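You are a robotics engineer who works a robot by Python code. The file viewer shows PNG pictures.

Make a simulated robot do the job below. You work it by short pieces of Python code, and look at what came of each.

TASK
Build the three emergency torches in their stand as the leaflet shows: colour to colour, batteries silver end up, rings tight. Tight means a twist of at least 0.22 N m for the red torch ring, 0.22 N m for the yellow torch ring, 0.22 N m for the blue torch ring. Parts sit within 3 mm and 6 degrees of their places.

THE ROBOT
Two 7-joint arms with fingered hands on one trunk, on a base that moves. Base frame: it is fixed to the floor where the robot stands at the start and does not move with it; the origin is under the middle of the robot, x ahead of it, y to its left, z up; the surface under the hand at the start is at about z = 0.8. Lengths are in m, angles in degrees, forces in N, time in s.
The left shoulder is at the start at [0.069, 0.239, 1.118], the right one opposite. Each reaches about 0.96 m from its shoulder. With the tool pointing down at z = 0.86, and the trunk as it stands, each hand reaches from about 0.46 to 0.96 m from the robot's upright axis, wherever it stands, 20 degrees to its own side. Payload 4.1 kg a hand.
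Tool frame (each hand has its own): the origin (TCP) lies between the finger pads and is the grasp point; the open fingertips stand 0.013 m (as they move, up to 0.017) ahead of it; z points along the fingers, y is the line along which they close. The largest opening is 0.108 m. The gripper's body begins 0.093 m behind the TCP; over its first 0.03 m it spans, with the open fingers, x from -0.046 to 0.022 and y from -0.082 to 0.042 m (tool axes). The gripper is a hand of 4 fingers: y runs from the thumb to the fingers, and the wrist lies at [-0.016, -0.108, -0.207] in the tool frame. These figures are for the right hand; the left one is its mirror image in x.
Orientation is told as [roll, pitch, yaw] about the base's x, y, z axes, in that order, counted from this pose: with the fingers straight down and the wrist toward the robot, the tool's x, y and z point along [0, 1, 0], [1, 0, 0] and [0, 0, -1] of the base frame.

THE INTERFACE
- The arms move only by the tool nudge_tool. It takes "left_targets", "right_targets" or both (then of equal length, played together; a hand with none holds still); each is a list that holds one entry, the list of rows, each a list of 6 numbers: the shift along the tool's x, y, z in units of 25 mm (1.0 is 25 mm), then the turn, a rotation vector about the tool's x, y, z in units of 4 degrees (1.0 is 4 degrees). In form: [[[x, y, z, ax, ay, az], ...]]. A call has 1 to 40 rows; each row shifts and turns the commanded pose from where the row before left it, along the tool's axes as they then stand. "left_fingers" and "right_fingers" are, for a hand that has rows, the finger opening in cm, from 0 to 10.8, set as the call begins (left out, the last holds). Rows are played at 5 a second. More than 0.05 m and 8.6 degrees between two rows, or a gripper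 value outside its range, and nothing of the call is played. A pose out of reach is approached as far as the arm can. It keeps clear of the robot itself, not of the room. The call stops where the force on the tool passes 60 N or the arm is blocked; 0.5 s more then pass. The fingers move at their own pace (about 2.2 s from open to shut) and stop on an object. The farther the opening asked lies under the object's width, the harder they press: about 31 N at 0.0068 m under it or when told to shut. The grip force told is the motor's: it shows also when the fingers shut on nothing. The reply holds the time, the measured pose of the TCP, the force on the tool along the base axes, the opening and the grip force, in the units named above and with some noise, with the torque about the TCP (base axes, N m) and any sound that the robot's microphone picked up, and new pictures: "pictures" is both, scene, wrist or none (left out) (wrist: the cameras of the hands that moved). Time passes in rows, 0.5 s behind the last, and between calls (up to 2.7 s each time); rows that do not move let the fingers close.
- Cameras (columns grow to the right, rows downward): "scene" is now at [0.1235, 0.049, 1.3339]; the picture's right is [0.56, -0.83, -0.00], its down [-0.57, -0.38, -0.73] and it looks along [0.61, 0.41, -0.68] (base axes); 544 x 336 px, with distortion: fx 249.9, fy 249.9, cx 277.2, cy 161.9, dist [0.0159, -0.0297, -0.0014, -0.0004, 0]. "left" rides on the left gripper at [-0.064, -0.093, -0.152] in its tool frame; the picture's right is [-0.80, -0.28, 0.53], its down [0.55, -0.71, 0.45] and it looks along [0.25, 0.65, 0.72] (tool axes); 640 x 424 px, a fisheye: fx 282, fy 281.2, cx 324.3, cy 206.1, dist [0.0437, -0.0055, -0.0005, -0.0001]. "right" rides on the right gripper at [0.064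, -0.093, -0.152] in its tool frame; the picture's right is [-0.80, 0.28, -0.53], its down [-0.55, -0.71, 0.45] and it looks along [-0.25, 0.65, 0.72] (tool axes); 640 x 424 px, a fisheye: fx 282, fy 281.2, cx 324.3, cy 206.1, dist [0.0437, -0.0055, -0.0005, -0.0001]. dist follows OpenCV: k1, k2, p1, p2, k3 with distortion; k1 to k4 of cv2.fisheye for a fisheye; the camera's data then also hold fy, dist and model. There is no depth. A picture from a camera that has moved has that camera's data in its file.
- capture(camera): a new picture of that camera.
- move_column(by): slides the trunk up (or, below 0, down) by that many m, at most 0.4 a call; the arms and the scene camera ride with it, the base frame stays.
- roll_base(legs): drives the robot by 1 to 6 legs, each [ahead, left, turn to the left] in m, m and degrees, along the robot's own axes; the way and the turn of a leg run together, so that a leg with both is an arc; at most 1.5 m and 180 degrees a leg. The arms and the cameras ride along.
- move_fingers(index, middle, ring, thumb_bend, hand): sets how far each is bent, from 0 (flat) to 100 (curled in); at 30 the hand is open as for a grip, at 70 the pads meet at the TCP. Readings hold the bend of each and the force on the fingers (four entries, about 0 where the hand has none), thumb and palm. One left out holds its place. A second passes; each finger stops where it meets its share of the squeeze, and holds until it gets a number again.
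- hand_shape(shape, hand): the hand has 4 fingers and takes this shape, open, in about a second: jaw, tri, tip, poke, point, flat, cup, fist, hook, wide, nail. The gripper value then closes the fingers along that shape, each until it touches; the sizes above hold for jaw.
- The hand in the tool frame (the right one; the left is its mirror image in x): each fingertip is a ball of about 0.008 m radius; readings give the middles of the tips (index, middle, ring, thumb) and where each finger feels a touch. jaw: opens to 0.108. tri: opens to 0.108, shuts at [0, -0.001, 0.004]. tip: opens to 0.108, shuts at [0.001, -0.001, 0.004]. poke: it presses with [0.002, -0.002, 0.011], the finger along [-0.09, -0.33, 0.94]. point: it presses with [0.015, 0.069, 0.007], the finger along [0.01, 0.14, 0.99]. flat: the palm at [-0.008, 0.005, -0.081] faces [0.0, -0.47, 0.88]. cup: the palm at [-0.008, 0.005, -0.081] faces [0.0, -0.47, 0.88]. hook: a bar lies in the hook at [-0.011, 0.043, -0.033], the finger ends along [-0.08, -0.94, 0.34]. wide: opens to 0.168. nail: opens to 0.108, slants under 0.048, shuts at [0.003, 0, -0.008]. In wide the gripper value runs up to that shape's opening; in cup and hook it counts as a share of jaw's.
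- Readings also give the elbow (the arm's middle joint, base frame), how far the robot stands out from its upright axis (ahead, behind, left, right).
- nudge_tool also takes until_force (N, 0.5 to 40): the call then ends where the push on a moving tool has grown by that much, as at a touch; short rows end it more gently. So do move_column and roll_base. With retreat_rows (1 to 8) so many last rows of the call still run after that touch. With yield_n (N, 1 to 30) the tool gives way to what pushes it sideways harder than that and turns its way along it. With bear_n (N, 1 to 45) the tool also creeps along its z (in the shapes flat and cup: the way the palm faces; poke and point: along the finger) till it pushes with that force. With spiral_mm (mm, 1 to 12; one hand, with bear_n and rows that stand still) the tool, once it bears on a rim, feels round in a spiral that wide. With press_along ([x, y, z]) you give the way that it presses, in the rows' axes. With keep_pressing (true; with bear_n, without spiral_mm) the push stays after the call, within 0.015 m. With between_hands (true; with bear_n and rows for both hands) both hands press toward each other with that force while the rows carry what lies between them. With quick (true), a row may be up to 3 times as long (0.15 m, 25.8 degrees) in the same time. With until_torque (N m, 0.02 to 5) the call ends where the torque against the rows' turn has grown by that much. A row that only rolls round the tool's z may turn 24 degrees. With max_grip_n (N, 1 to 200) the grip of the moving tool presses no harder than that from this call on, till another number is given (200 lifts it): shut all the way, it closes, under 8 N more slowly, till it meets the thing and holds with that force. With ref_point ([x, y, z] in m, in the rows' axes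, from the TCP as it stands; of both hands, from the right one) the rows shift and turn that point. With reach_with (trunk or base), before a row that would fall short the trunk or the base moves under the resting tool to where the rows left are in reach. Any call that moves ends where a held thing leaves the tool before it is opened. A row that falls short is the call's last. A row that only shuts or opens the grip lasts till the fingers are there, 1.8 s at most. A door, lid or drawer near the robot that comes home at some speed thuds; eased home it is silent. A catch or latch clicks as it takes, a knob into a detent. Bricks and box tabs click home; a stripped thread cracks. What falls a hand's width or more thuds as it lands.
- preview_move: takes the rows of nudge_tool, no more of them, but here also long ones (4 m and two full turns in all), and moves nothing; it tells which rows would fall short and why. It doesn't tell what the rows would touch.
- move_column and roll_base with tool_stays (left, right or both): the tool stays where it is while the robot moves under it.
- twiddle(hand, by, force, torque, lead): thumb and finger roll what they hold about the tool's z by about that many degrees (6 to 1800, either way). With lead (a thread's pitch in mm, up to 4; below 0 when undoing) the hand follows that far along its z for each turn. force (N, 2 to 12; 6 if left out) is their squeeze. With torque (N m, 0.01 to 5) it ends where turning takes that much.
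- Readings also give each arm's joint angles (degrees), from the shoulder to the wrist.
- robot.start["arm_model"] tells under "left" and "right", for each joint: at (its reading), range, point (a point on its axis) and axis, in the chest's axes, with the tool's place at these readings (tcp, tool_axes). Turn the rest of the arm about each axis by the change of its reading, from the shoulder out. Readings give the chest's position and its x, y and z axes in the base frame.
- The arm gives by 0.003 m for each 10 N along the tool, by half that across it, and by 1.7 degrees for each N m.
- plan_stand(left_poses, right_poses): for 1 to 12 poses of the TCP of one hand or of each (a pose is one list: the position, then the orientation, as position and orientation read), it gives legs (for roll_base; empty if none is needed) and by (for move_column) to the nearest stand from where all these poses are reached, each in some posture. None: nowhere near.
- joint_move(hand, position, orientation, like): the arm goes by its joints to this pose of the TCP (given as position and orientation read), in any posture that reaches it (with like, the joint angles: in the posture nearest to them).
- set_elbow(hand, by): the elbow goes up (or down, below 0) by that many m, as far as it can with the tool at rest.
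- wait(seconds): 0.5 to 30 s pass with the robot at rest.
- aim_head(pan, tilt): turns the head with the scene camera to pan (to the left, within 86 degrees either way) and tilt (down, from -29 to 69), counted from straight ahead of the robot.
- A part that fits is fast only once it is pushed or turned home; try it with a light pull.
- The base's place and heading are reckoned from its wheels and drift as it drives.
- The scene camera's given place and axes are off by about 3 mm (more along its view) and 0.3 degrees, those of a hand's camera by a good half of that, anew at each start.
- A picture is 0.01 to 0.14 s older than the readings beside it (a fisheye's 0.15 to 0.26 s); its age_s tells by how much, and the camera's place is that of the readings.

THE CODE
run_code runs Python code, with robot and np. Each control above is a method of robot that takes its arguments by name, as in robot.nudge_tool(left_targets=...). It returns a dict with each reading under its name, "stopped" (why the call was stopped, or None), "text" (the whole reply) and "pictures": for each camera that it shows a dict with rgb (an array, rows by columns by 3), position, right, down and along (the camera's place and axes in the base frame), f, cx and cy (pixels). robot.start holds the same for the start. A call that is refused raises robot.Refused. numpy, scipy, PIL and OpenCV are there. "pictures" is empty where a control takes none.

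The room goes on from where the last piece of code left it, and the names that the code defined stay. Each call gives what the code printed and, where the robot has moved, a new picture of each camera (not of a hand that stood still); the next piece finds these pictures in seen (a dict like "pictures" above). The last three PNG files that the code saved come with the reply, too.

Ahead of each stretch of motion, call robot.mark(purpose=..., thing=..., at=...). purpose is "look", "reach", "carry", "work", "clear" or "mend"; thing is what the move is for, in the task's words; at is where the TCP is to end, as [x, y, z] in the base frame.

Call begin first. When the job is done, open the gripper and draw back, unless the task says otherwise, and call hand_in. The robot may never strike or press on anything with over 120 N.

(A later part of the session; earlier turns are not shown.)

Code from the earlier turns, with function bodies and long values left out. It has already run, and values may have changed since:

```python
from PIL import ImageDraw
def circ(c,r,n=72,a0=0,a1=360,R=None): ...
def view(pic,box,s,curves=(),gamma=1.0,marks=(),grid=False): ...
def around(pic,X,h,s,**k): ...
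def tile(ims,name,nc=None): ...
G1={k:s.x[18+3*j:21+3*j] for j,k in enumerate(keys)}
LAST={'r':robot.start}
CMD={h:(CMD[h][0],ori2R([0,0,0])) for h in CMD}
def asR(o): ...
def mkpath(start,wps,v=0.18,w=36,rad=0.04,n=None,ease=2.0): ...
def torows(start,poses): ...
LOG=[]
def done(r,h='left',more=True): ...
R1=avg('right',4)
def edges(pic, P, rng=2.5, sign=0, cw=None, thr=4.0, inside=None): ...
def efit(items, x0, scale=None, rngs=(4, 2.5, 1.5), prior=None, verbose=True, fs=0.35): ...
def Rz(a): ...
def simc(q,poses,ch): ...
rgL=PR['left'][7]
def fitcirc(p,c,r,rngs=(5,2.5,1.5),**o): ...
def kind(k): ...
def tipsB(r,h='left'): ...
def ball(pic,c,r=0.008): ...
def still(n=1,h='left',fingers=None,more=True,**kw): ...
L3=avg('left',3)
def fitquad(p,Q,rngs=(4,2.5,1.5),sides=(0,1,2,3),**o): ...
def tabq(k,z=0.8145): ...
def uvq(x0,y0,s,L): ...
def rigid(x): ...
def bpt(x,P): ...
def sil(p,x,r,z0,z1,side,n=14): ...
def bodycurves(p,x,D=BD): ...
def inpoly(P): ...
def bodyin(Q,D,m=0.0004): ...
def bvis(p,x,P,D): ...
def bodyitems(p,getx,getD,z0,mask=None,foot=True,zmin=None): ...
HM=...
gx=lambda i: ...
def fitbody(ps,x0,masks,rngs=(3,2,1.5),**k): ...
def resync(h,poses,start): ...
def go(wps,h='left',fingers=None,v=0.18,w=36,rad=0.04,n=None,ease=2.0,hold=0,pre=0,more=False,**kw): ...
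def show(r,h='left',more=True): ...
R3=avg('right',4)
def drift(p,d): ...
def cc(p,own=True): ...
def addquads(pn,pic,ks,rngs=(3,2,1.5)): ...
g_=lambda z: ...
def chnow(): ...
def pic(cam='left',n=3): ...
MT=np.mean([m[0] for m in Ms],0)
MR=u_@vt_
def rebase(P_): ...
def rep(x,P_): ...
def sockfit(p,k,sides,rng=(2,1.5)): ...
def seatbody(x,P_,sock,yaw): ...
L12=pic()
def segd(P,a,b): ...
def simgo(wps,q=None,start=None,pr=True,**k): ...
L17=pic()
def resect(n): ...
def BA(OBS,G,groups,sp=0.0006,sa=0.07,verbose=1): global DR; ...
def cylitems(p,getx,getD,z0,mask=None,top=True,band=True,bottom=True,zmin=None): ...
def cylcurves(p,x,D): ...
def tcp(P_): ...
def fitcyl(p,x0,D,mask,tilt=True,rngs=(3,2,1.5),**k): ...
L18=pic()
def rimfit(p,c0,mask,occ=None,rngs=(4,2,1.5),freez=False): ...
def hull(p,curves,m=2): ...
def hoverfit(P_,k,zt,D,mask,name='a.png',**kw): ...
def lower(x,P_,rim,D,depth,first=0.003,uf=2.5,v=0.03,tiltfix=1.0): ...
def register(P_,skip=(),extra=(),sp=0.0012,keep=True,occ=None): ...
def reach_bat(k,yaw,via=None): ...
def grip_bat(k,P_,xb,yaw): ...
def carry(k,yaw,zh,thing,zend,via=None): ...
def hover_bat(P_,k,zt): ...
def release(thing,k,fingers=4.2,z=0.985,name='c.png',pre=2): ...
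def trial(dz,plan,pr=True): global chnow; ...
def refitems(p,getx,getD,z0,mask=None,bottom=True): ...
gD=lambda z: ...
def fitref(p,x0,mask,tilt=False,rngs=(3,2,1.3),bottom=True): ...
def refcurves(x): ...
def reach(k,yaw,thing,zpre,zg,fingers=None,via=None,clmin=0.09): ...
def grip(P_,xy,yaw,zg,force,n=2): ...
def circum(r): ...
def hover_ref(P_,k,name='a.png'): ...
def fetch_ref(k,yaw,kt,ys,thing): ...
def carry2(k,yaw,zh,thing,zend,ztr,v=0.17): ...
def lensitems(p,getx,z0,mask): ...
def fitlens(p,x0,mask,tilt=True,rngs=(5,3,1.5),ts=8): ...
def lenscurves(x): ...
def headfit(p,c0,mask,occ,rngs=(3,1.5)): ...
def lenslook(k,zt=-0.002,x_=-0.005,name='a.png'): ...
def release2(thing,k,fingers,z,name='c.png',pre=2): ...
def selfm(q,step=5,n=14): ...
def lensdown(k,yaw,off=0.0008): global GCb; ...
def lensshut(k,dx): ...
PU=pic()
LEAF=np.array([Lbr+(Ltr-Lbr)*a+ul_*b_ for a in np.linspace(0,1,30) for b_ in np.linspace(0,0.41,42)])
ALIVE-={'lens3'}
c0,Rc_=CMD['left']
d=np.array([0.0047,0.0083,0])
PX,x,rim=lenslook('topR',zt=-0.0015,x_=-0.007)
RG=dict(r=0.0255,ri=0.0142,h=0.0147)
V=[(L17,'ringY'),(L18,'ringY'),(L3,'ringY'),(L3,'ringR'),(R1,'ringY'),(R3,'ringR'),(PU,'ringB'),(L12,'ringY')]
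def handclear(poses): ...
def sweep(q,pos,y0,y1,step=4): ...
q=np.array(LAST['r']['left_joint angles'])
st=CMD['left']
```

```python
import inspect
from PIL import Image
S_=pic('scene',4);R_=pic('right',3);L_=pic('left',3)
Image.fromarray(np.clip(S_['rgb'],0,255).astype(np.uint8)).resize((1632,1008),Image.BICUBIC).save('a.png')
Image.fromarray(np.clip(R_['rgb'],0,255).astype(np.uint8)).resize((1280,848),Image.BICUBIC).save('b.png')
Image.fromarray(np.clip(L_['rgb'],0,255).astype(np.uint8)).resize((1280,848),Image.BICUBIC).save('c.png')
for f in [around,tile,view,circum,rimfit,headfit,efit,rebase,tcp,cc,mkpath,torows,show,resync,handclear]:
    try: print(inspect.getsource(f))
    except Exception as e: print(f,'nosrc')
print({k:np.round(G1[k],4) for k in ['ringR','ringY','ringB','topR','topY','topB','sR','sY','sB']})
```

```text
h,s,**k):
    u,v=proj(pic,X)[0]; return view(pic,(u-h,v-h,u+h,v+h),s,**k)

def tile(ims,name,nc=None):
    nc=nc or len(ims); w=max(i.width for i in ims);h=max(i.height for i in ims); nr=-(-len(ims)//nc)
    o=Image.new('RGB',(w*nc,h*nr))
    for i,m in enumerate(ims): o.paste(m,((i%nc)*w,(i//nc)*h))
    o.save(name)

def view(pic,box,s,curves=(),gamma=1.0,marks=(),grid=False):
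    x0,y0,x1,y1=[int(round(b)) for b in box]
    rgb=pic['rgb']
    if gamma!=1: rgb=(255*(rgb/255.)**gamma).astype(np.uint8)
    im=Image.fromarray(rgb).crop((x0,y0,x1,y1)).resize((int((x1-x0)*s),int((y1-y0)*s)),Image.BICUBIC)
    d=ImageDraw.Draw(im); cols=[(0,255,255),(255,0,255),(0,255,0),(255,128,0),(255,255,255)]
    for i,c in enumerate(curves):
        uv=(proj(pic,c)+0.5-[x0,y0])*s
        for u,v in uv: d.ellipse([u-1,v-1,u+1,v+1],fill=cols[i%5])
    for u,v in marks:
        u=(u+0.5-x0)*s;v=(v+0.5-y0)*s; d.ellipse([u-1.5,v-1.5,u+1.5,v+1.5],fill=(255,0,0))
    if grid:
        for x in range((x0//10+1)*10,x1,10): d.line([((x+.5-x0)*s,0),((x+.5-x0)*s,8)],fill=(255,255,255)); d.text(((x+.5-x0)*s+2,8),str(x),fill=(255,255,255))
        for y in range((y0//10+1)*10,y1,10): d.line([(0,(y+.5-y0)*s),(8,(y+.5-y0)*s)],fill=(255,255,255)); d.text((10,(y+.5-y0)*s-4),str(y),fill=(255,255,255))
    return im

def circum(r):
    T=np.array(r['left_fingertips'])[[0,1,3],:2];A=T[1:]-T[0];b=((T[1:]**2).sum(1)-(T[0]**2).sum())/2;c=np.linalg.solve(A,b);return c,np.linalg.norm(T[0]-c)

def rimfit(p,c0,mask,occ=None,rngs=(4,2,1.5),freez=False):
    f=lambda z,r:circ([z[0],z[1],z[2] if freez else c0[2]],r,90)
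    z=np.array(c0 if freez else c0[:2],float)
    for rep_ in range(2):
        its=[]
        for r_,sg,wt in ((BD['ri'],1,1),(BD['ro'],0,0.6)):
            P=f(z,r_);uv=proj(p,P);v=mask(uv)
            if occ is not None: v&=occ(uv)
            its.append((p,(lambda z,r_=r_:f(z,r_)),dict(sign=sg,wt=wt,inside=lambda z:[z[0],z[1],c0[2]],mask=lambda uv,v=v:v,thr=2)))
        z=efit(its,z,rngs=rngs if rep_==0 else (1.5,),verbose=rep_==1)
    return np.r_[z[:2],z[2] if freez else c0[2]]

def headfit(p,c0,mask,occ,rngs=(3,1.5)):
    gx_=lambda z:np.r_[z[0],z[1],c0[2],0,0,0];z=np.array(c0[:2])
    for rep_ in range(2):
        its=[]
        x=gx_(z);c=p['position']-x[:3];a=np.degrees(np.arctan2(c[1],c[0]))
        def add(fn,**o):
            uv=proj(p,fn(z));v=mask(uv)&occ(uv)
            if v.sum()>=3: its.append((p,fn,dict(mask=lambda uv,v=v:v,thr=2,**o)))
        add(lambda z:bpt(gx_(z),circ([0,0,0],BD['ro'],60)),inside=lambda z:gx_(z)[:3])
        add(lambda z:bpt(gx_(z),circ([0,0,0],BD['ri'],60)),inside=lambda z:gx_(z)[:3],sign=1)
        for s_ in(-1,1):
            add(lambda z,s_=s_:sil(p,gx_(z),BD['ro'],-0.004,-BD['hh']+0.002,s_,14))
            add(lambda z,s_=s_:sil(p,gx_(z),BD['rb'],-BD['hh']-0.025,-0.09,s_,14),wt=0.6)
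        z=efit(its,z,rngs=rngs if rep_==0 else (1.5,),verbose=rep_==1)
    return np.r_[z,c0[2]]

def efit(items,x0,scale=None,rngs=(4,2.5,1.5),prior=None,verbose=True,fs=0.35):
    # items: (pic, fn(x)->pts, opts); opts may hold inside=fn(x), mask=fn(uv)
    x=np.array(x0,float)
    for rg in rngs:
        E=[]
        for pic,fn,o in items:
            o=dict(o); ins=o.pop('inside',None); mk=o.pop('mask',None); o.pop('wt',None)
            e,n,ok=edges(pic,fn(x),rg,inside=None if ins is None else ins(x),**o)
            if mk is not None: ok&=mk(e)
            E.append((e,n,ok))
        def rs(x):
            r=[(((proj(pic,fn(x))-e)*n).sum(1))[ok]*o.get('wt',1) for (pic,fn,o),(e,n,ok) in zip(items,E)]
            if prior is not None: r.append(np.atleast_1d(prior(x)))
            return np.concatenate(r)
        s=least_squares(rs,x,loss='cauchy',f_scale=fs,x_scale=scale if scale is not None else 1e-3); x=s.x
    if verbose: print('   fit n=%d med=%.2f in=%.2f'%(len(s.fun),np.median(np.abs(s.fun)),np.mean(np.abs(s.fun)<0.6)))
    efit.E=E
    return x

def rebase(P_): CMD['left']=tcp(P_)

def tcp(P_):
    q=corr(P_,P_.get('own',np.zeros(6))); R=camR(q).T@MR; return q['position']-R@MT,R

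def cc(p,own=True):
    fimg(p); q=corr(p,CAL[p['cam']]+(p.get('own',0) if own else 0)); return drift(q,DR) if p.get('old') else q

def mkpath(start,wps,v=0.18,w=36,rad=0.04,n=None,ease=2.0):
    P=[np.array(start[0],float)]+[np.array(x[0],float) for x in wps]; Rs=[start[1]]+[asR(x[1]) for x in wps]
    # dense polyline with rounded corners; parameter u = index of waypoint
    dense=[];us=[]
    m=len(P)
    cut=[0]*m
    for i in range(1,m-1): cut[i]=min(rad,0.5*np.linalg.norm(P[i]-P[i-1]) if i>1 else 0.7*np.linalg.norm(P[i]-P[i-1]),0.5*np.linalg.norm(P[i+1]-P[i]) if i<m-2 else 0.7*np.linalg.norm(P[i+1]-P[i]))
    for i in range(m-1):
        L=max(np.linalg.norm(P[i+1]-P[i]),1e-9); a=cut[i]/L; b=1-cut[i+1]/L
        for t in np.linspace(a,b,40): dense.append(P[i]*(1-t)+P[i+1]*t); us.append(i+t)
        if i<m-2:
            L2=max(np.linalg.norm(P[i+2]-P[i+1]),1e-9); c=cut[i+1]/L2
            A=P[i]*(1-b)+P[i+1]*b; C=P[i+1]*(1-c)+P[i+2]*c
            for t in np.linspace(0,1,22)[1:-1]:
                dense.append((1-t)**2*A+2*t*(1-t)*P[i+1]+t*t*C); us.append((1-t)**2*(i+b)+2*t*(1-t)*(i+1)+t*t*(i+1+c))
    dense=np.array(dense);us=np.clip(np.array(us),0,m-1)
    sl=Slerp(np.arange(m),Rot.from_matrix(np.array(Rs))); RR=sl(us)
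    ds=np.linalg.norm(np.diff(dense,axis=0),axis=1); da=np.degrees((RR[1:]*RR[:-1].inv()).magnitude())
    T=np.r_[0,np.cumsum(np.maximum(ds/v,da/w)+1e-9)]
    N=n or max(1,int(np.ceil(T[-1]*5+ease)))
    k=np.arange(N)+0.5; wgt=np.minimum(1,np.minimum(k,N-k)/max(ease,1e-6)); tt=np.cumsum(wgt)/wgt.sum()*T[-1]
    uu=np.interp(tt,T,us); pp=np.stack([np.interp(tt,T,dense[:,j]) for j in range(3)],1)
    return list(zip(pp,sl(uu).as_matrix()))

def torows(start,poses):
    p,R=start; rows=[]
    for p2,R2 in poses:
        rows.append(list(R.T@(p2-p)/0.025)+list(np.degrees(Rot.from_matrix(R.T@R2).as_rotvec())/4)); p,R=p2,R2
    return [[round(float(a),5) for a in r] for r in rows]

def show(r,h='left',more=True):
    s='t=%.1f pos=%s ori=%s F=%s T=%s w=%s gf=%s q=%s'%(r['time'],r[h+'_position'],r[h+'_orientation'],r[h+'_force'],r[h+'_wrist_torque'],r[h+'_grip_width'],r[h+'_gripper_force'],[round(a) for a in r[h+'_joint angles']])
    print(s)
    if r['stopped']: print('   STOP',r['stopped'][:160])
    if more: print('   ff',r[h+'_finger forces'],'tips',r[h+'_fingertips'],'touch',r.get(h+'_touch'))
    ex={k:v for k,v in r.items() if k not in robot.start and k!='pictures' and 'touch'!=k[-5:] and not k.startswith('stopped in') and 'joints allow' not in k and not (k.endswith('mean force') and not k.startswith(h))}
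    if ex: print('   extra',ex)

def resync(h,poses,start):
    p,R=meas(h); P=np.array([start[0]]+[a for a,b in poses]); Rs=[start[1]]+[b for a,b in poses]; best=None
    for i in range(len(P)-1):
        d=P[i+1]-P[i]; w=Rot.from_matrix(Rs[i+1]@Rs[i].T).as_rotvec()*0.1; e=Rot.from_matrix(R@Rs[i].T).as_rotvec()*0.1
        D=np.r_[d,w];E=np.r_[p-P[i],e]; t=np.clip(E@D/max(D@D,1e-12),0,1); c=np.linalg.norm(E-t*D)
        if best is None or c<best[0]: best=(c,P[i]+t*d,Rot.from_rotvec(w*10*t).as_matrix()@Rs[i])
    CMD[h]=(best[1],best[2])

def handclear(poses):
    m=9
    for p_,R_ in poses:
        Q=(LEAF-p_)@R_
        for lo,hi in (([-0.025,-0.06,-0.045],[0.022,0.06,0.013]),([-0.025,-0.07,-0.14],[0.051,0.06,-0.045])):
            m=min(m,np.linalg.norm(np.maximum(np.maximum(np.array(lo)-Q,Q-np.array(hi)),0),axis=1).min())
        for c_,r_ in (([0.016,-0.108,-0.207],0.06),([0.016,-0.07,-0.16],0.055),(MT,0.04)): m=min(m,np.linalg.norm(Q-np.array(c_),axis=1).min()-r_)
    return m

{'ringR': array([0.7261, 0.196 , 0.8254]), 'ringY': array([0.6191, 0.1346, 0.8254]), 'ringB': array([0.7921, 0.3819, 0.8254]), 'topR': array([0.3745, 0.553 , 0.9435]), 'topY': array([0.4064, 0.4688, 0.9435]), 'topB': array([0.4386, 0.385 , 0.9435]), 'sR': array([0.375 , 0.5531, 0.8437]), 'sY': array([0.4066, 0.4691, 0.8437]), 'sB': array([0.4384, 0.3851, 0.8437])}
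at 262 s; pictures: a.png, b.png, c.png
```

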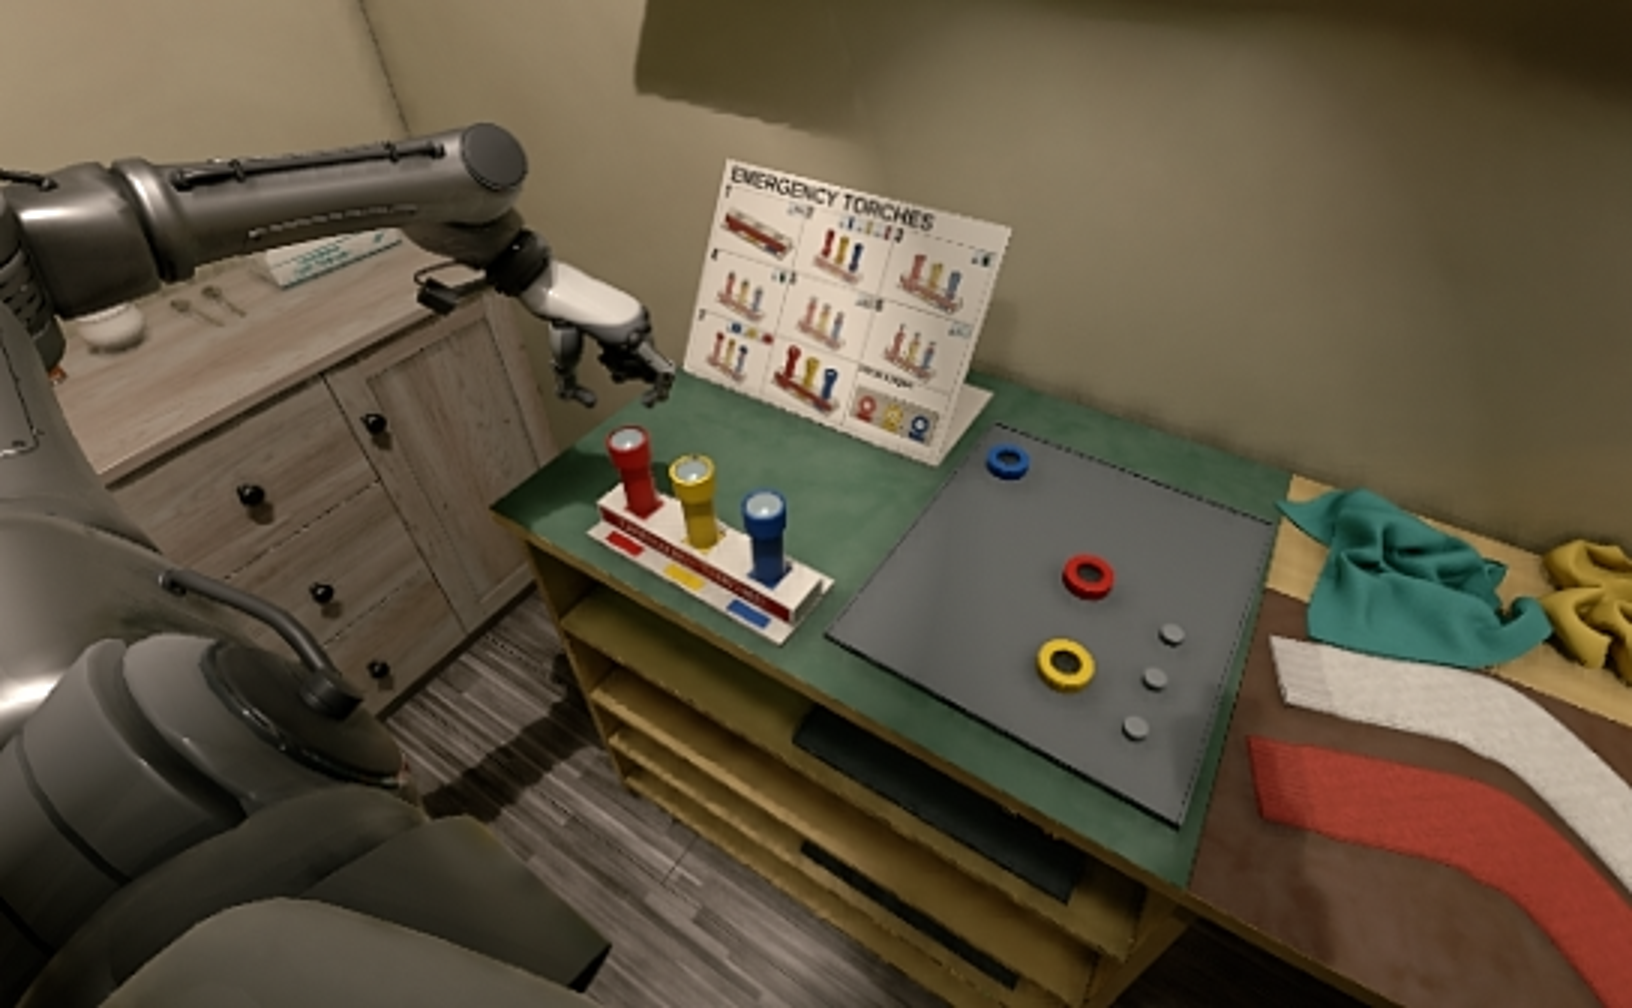

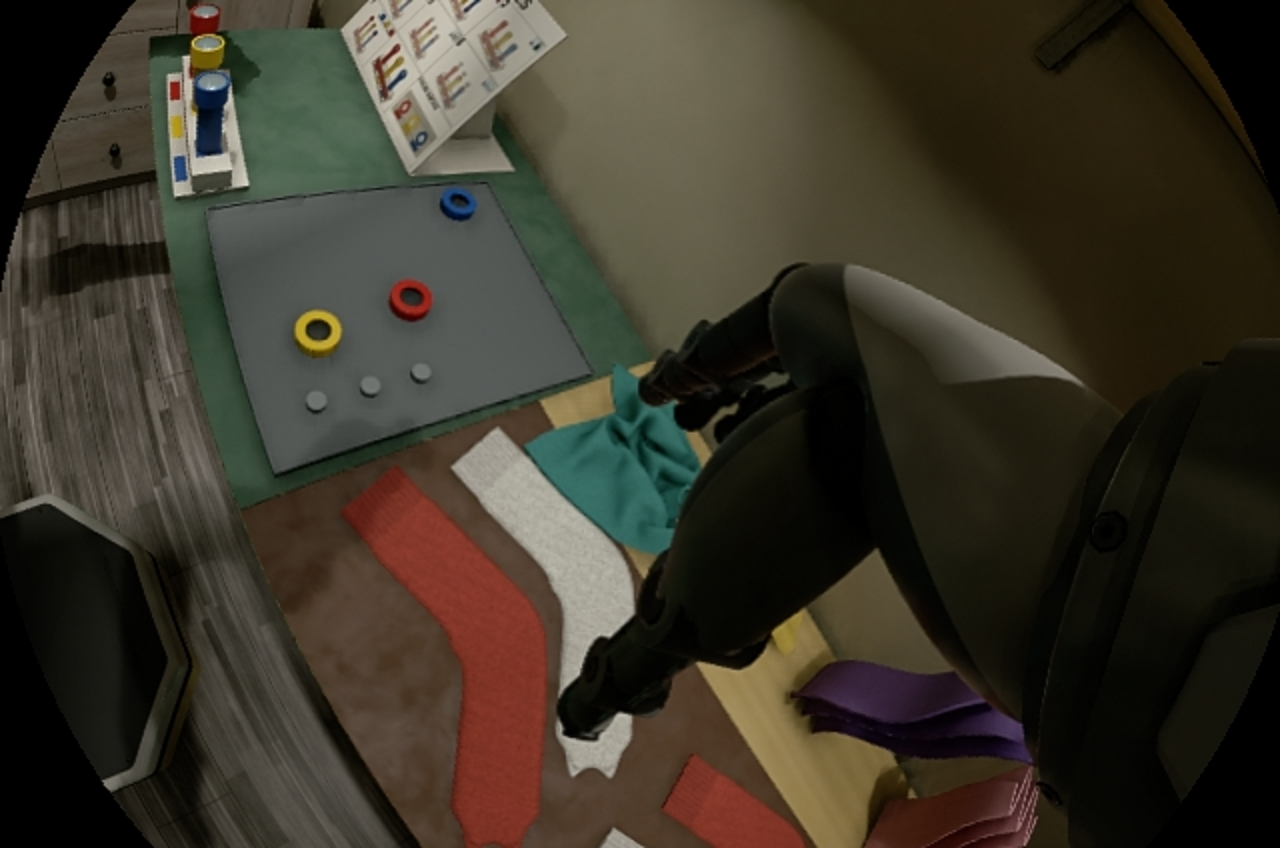

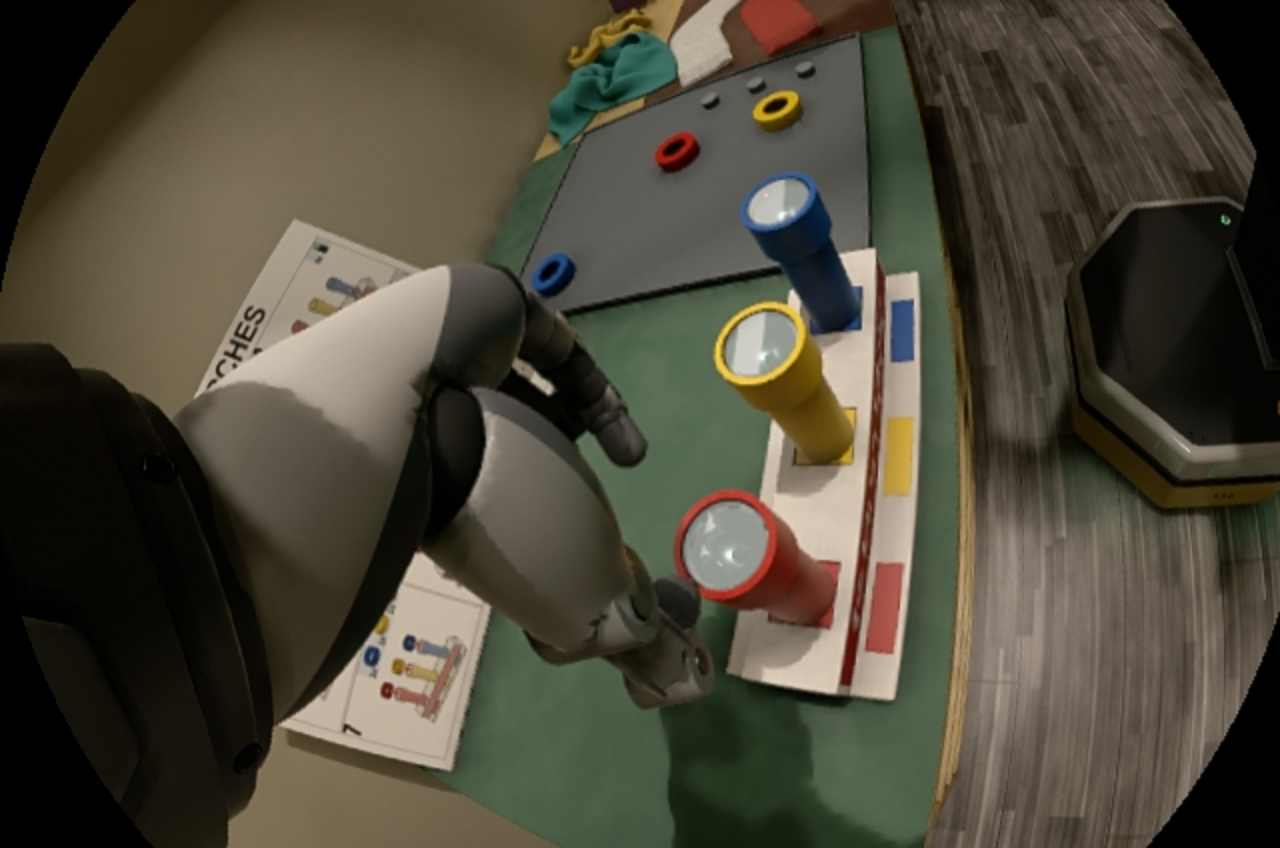

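```python
GCb=np.array([-0.0003,0.0003,0])
b=G1['ringR']
robot.mark(purpose='reach',thing='red torch ring',at=[b[0],b[1],0.823])
wps=[([0.56,0.39,0.985],-12),([b[0],b[1],0.93],10),([b[0],b[1],0.855],10)]
e,Q,cl,_=simgo(wps+[([b[0],b[1],0.823],10)])
print(handclear(mkpath(CMD['left'],wps)))
assert e<0.002 and cl>0.09
r=robot.hand_shape(shape='tri',hand='left');done(r)
P_=reach('ringR',10,'red torch ring',0.855,0.823,fingers=6.6,via=[([0.56,0.39,0.985],-12)])
p=cc(P_)
c,r_,q_=fitcirc(p,G1['ringR'],0.0142,cw=[1,-.4,-.4],sign=1);print(c,r_,q_,(c-G1['ringR'])*1e3)
print(tcp(P_)[0])
tile([around(p,G1['ringR'],55,8,curves=[circ(c,r_,40),circ(c,0.0257,60),circ(c-[0,0,0.0147],0.0257,60)],gamma=0.7),around(p,G1['ringR'],55,8,gamma=0.7)],'a.png')
```

```text
sim q [ 48.  35. -62.  92.  28. -64.  59.] err 0.0000 margins [ 87.  51.  85.  28.  36.  41. 113.] q2max 96 elbow zmin 1.04 arm axis to torch 0.125
0.15592842916213503
t=263.2 pos=[0.3789, 0.5592, 0.9797] ori=[0.0, -0.4, -34.8] F=[0.2, 0.4, -0.1] T=[-0.01, 0.0, 0.03] w=0.1003 gf=0.1 q=[21, 96, -29, 93, 129, -59, -61]
   ff [0.1, 0.0, 0.0, 0.0, 0.1, 0.0] tips [[-0.0075, 0.0601, 0.0034], [0.0112, 0.0565, 0.0045], [0.0266, -0.0067, -0.0596], [0.0076, -0.0605, 0.0014]] touch None
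   sim q [ 48.  35. -62.  92.  28. -64.  59.] err 0.0000 margins [ 87.  51.  85.  28.  36.  41. 113.] q2max 96 elbow zmin 1.04 arm axis to torch 0.125
t=267.6 pos=[0.7245, 0.1986, 0.8535] ori=[0.1, 0.0, 9.8] F=[-0.4, -0.8, -0.5] T=[-0.01, -0.05, -0.02] w=0.0654 gf=0.2 q=[49, 36, -59, 95, 29, -68, 57]
   rows 17 err mm [-1.24  2.38 -1.5 ] deg [ 0.1   0.02 -0.2 ]
[0.7265 0.197  0.8254] 0.01453245597305664 0.9791666666666666 [0.4252 0.9733 0.    ]
[0.7242 0.1975 0.8534]
at 268 s; pictures: scene, left, a.png
```

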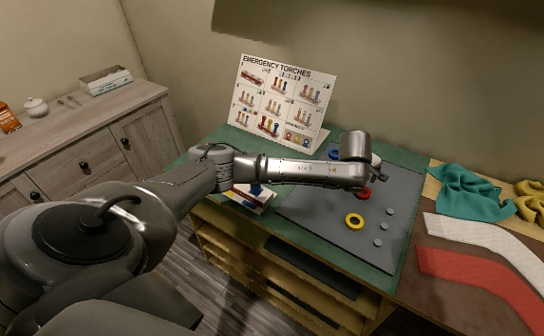

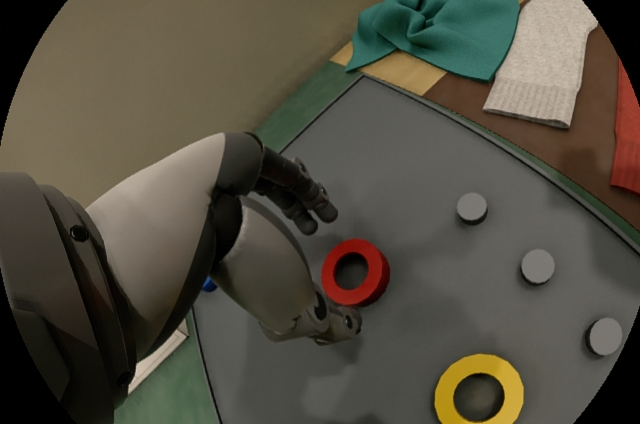

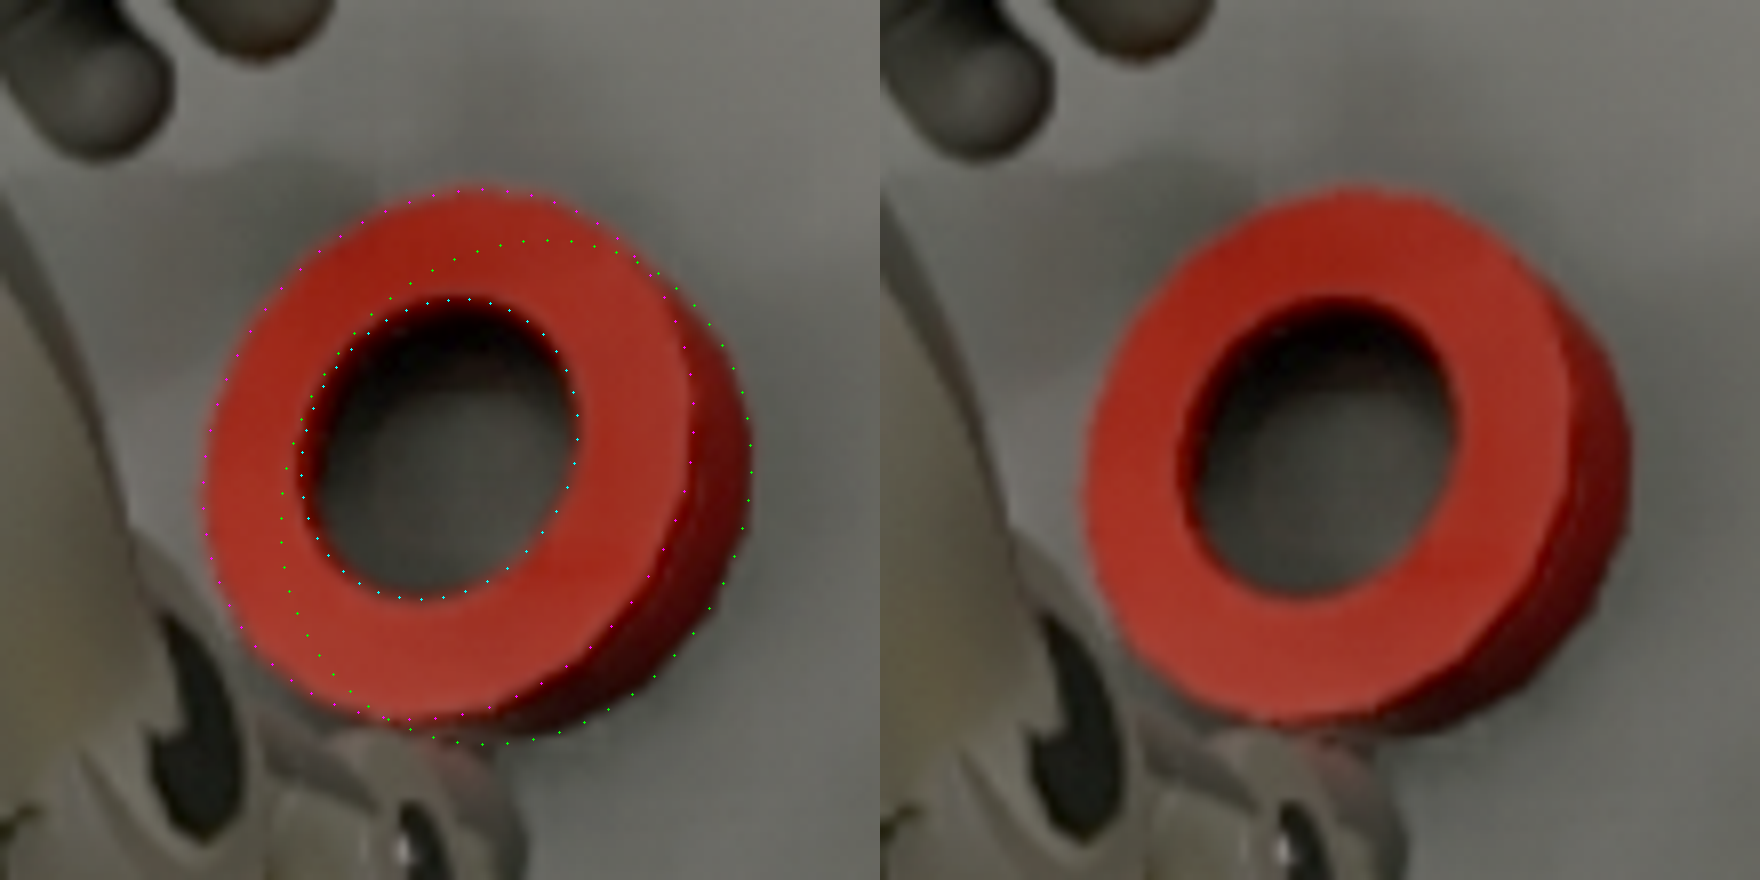

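```python
r=LAST['r'];print(r['left_fingertips'],r['left_grip_width'])
seen_=set()
for l in LOG:
    if l.get('left_shape')=='tri':
        k=round(l['left_grip_width'],3)
        if k not in seen_:
            seen_.add(k);print(k,l['left_gripper_force'],np.array(l['left_fingertips'])[[0,1,3]].tolist(),l['left_finger forces'])
print([k for k in r.keys()])
```

```text
[[-0.0092, 0.0393, 0.0049], [0.009, 0.0406, 0.0046], [0.0266, -0.0067, -0.0596], [0.0044, -0.0409, 0.0028]] 0.0654
0.105 0.0 [[-0.0105, 0.0608, 0.0042], [0.0096, 0.0617, 0.0032], [0.007, -0.0609, 0.0015]] [0.1, 0.0, 0.0, 0.1, 0.0, 0.0]
0.065 0.1 [[-0.0093, 0.039, 0.0045], [0.0092, 0.0398, 0.005], [0.0043, -0.039, 0.003]] [0.0, 0.0, 0.0, 0.0, 0.1, 0.1]
0.035 13.9 [[-0.0093, 0.0244, 0.0033], [0.0094, 0.0237, 0.0041], [0.0024, -0.0272, 0.0027]] [7.0, 6.6, 0.0, 0.0, 12.7, 0.0]
0.034 14.5 [[-0.0099, 0.0238, 0.0034], [0.0094, 0.0237, 0.0041], [0.0024, -0.0272, 0.0027]] [7.5, 6.4, 0.1, 0.0, 13.3, 0.1]
0.064 0.1 [[-0.0097, 0.04, 0.0045], [0.0089, 0.0388, 0.0044], [0.004, -0.0403, 0.0029]] [0.1, 0.0, 0.0, 0.1, 0.1, 0.0]
0.057 0.2 [[-0.0087, 0.0355, 0.0037], [0.0097, 0.036, 0.0037], [0.0026, -0.0359, 0.0022]] [0.1, 0.0, 0.0, 0.1, 0.1, 0.0]
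0.036 7.3 [[-0.0088, 0.0247, 0.0039], [0.0092, 0.0238, 0.0031], [0.0018, -0.0291, 0.0028]] [2.2, 1.2, 0.0, 0.1, 3.4, 0.1]
0.056 0.1 [[-0.0088, 0.0365, 0.0056], [0.0092, 0.0362, 0.0042], [0.0027, -0.0358, 0.003]] [0.1, 0.0, 0.0, 0.0, 0.0, 0.0]
0.037 9.9 [[-0.0093, 0.025, 0.0046], [0.0093, 0.0252, 0.0041], [0.0014, -0.028, 0.0033]] [3.5, 3.4, 0.0, 0.0, 7.3, 0.0]
0.054 0.0 [[-0.0097, 0.0351, 0.0041], [0.0094, 0.0352, 0.0042], [0.0027, -0.0342, 0.0027]] [0.0, 0.0, 0.0, 0.1, 0.0, 0.0]
0.042 0.0 [[-0.0092, 0.0286, 0.0036], [0.0102, 0.0286, 0.0034], [0.0021, -0.0298, 0.0026]] [0.0, 0.1, 0.0, 0.1, 0.0, 0.0]
0.018 6.8 [[-0.0086, 0.017, 0.0032], [0.0094, 0.015, 0.0043], [0.0012, -0.0195, 0.0033]] [3.5, 2.4, 0.1, 0.0, 6.1, 0.0]
0.017 9.1 [[-0.01, 0.0156, 0.0038], [0.0094, 0.0149, 0.0055], [0.0012, -0.0195, 0.0033]] [4.8, 3.5, 0.0, 0.0, 7.9, 0.1]
0.04 0.1 [[-0.0094, 0.0295, 0.0049], [0.0085, 0.0292, 0.0042], [0.0019, -0.03, 0.0035]] [0.1, 0.0, 0.1, 0.1, 0.0, 0.1]
0.041 0.0 [[-0.0094, 0.0295, 0.0049], [0.0085, 0.0292, 0.0042], [0.0019, -0.03, 0.0035]] [0.0, 0.0, 0.0, 0.1, 0.0, 0.1]
0.016 9.2 [[-0.0088, 0.0167, 0.0048], [0.0097, 0.0166, 0.0047], [0.0017, -0.019, 0.0034]] [4.1, 4.3, 0.0, 0.0, 8.0, 0.1]
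0.019 6.8 [[-0.0099, 0.0176, 0.0047], [0.0103, 0.0137, 0.0038], [0.0005, -0.0192, 0.0028]] [4.3, 1.1, 0.0, 0.0, 5.0, 0.0]
0.043 0.1 [[-0.0097, 0.0287, 0.0037], [0.009, 0.029, 0.0046], [0.002, -0.0286, 0.0038]] [0.0, 0.0, 0.0, 0.0, 0.1, 0.0]
0.047 0.2 [[-0.0089, 0.0315, 0.0035], [0.009, 0.0309, 0.0045], [0.003, -0.0304, 0.0035]] [0.0, 0.0, 0.0, 0.0, 0.0, 0.0]
0.03 6.8 [[-0.0093, 0.0211, 0.0043], [0.0091, 0.0209, 0.0036], [0.0027, -0.0239, 0.0032]] [2.9, 2.8, 0.0, 0.1, 5.8, 0.0]
0.029 7.0 [[-0.009, 0.02, 0.0041], [0.0091, 0.0197, 0.0048], [0.0024, -0.0248, 0.0028]] [3.1, 3.1, 0.0, 0.0, 5.9, 0.0]
0.028 6.7 [[-0.0096, 0.0202, 0.0046], [0.0085, 0.0211, 0.0041], [0.001, -0.0237, 0.0028]] [3.9, 3.1, 0.0, 0.0, 6.5, 0.0]
0.045 0.0 [[-0.01, 0.0314, 0.0047], [0.0106, 0.0311, 0.0048], [0.0032, -0.0316, 0.0032]] [0.0, 0.0, 0.0, 0.0, 0.0, 0.0]
0.027 5.1 [[-0.0096, 0.022, 0.005], [0.0104, 0.0217, 0.0035], [0.0025, -0.0252, 0.0029]] [3.4, 1.7, 0.0, 0.0, 5.1, 0.1]
0.1 0.1 [[-0.0075, 0.0601, 0.0034], [0.0112, 0.0565, 0.0045], [0.0076, -0.0605, 0.0014]] [0.1, 0.0, 0.0, 0.0, 0.1, 0.0]
['stopped', 'text', 'time', 'left_position', 'left_orientation', 'left_force', 'left_wrist_torque', 'left_grip_width', 'left_gripper_force', 'left_shape', 'left_bend', 'left_finger forces', 'left_fingertips', 'left_joint angles', 'left_elbow', 'right_position', 'right_orientation', 'right_force', 'right_wrist_torque', 'right_grip_width', 'right_gripper_force', 'right_shape', 'right_bend', 'right_finger forces', 'right_fingertips', 'right_joint angles', 'right_elbow', "left joints allow a turn about the tool's z of", 'trunk travel left (down, up)', 'robot x, y, heading', 'stands out', 'chest position', 'chest axes', 'head pan, tilt', 'pictures']
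at 268 s; pictures: none, as the robot has not moved
```

```python
r=grip(P_,c,10,0.8225,15,n=2)
print(circum(r))
ALIVE.discard('ringR')
Pg=pic();p=cc(Pg,False)
pp,RR=tcp(Pg);print(pp)
tile([around(p,c,70,7,gamma=0.7,curves=[circ(c,0.0145,40),circ(c,0.0257,60),circ(c-[0,0,0.0147],0.0257,60)]),around(p,c,70,7,gamma=0.7)],'a.png')
```

```text
t=268.9 pos=[0.7278, 0.1961, 0.8216] ori=[-0.2, -0.1, 9.8] F=[-0.6, -0.6, 1.1] T=[0.0, 0.0, 0.0] w=0.0654 gf=0.0 q=[47, 34, -61, 92, 27, -64, 58]
   rows 5 err mm [ 1.64 -1.1  -0.9 ] deg [-0.18 -0.13 -0.2 ]
t=270.8 pos=[0.7276, 0.1961, 0.8215] ori=[-0.2, -0.1, 9.8] F=[-0.4, -0.6, -0.1] T=[0.0, 0.0, -0.01] w=0.0432 gf=15.0 q=[47, 34, -61, 92, 27, -64, 58]
   ff [7.3, 6.3, 0.1, 0.1, 14.1, 0.0] tips [[-0.0098, 0.0295, 0.0038], [0.01, 0.0285, 0.0045], [0.0278, -0.0062, -0.0674], [0.0033, -0.03, 0.0033]] touch [[-0.0085, 0.0245, 0.0043], [0.0075, 0.024, 0.0037], None, [0.0009, -0.0251, 0.0032]]
   extra {'left_mean force': [0.06, -0.03, 0.03]}
(array([-0.0014,  0.0002]), np.float64(0.0305241751955357))
[0.727  0.1966 0.8232]
at 271 s; pictures: scene, left, a.png
```

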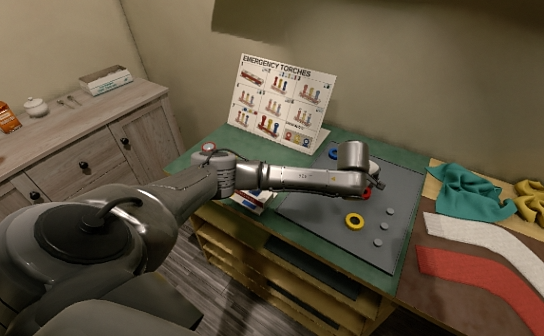

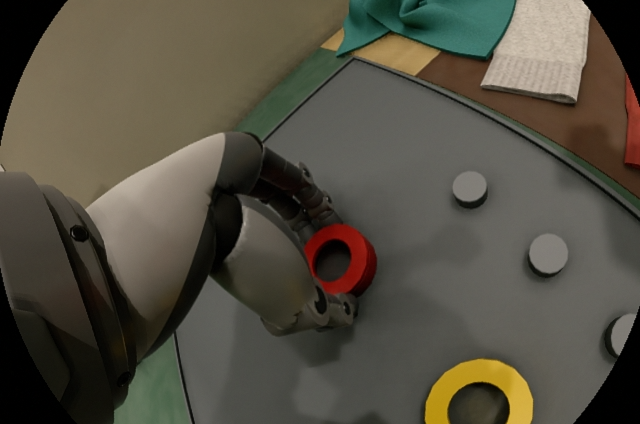

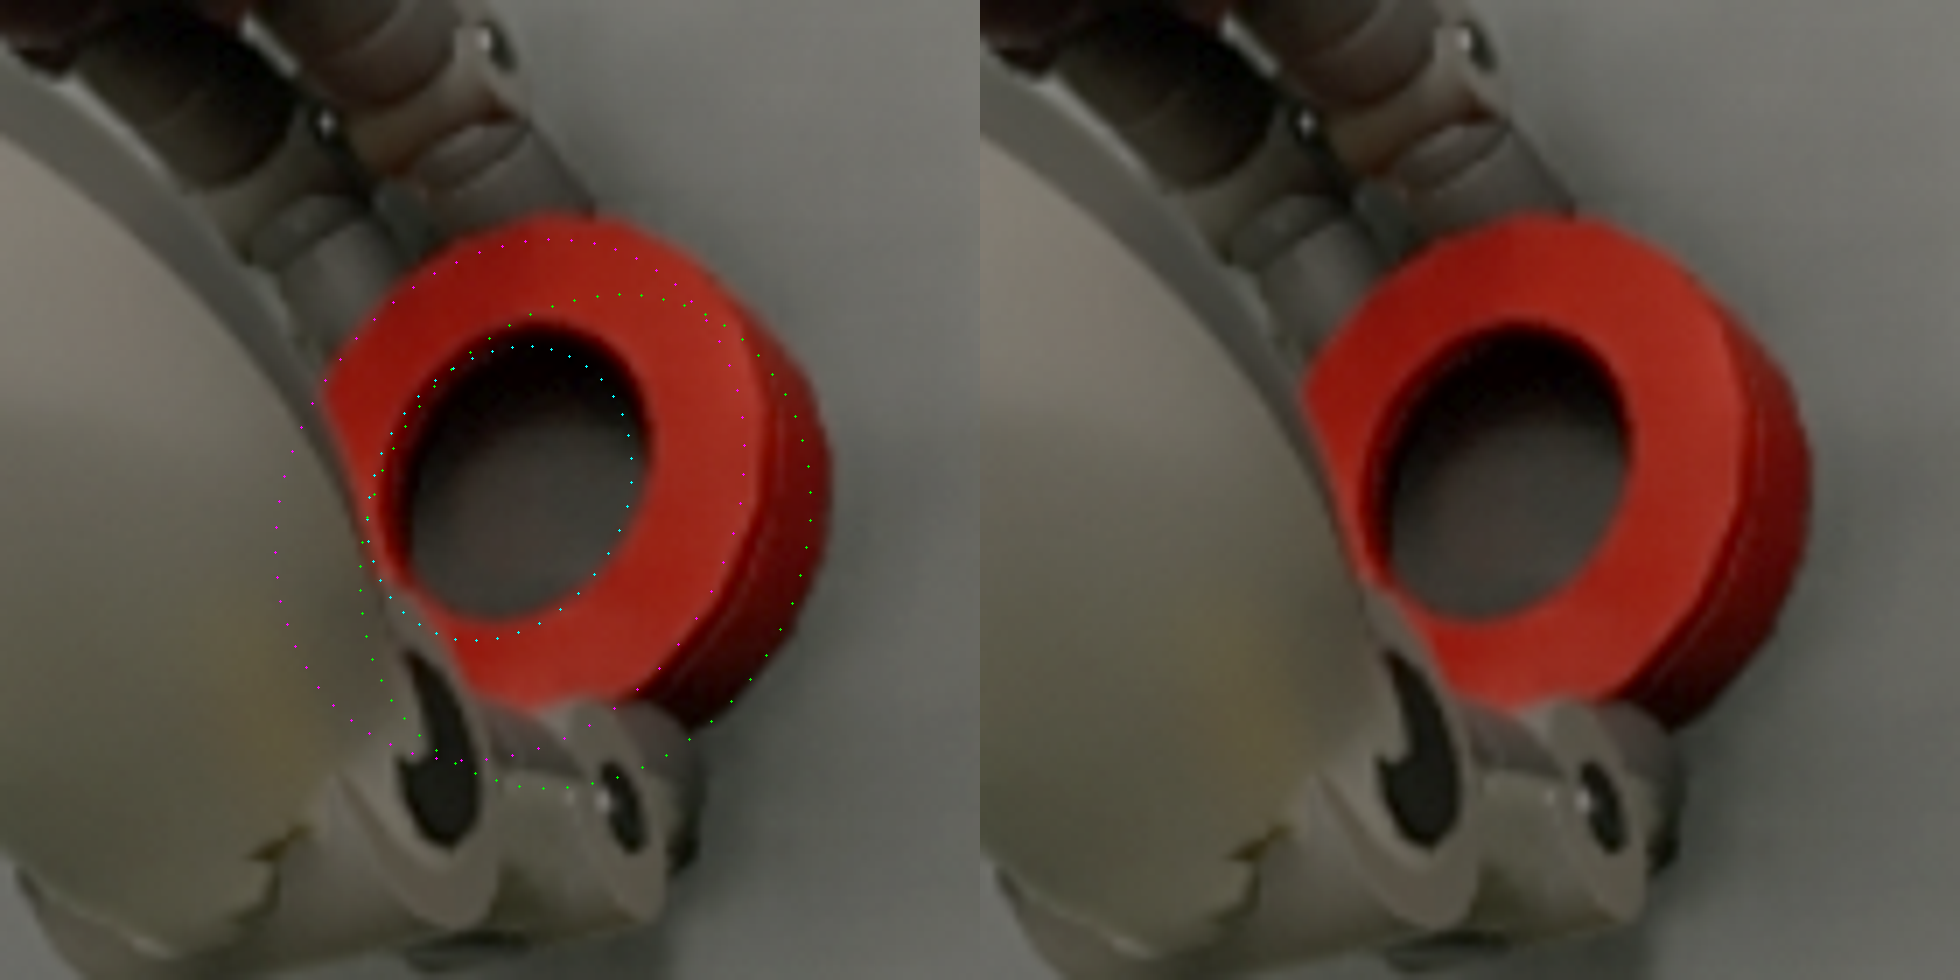

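```python
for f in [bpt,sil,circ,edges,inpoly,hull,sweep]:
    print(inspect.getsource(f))
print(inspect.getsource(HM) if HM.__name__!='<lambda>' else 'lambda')
print(MT,MR)
im=view(Pg,(270,190,400,350),8,gamma=0.7,grid=True)
d=ImageDraw.Draw(im)
for u in range(270,400,2):
    for v in range(190,350,2):
        if not HM(np.array([[u,v]],float))[0]: d.point([((u+.5-270)*8,(v+.5-190)*8)],fill=(0,255,255))
im.save('a.png')
```

```text
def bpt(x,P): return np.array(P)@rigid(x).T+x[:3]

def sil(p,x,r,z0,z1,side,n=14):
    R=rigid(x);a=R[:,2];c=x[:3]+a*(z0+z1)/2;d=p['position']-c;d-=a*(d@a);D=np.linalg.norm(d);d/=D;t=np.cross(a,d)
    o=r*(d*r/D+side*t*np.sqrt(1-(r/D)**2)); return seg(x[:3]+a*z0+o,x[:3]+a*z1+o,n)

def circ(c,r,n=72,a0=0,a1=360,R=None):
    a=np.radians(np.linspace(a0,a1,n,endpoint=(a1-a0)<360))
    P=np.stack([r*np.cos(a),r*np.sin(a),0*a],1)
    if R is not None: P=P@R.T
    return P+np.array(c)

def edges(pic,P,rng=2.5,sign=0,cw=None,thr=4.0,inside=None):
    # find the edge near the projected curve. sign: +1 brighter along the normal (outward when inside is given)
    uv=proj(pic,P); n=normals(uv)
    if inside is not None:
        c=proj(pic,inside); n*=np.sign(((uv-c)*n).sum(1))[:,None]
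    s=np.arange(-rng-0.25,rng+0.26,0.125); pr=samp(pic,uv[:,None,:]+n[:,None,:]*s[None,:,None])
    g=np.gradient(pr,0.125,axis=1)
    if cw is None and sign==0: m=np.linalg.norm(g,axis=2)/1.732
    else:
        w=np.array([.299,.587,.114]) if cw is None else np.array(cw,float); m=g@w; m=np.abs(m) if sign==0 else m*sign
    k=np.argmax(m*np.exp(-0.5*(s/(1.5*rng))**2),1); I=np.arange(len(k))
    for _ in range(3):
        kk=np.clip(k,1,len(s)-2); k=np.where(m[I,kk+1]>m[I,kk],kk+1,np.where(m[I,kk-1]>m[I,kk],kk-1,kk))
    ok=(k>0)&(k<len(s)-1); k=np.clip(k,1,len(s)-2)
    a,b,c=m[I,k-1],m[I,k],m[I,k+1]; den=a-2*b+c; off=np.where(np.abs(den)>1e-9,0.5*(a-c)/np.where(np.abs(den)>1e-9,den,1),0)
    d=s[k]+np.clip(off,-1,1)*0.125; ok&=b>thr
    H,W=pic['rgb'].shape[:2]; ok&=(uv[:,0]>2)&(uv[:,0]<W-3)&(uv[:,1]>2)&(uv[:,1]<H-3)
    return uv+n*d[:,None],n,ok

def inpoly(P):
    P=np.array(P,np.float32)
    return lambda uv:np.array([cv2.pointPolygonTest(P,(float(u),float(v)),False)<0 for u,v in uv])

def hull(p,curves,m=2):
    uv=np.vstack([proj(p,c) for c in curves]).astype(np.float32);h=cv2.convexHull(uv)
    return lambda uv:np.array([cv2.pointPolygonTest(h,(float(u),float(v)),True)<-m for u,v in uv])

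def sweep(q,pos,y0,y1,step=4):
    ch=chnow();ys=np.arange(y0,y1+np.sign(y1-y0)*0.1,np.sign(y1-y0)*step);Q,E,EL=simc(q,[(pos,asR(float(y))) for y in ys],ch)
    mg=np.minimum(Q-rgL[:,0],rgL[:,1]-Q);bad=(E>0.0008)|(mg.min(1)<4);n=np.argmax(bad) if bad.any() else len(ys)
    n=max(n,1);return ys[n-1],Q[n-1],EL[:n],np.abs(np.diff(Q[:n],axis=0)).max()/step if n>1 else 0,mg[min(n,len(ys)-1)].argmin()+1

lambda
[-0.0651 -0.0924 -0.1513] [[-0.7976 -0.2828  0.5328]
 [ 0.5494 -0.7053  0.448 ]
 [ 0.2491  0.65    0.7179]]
at 271 s; pictures: a.png
```

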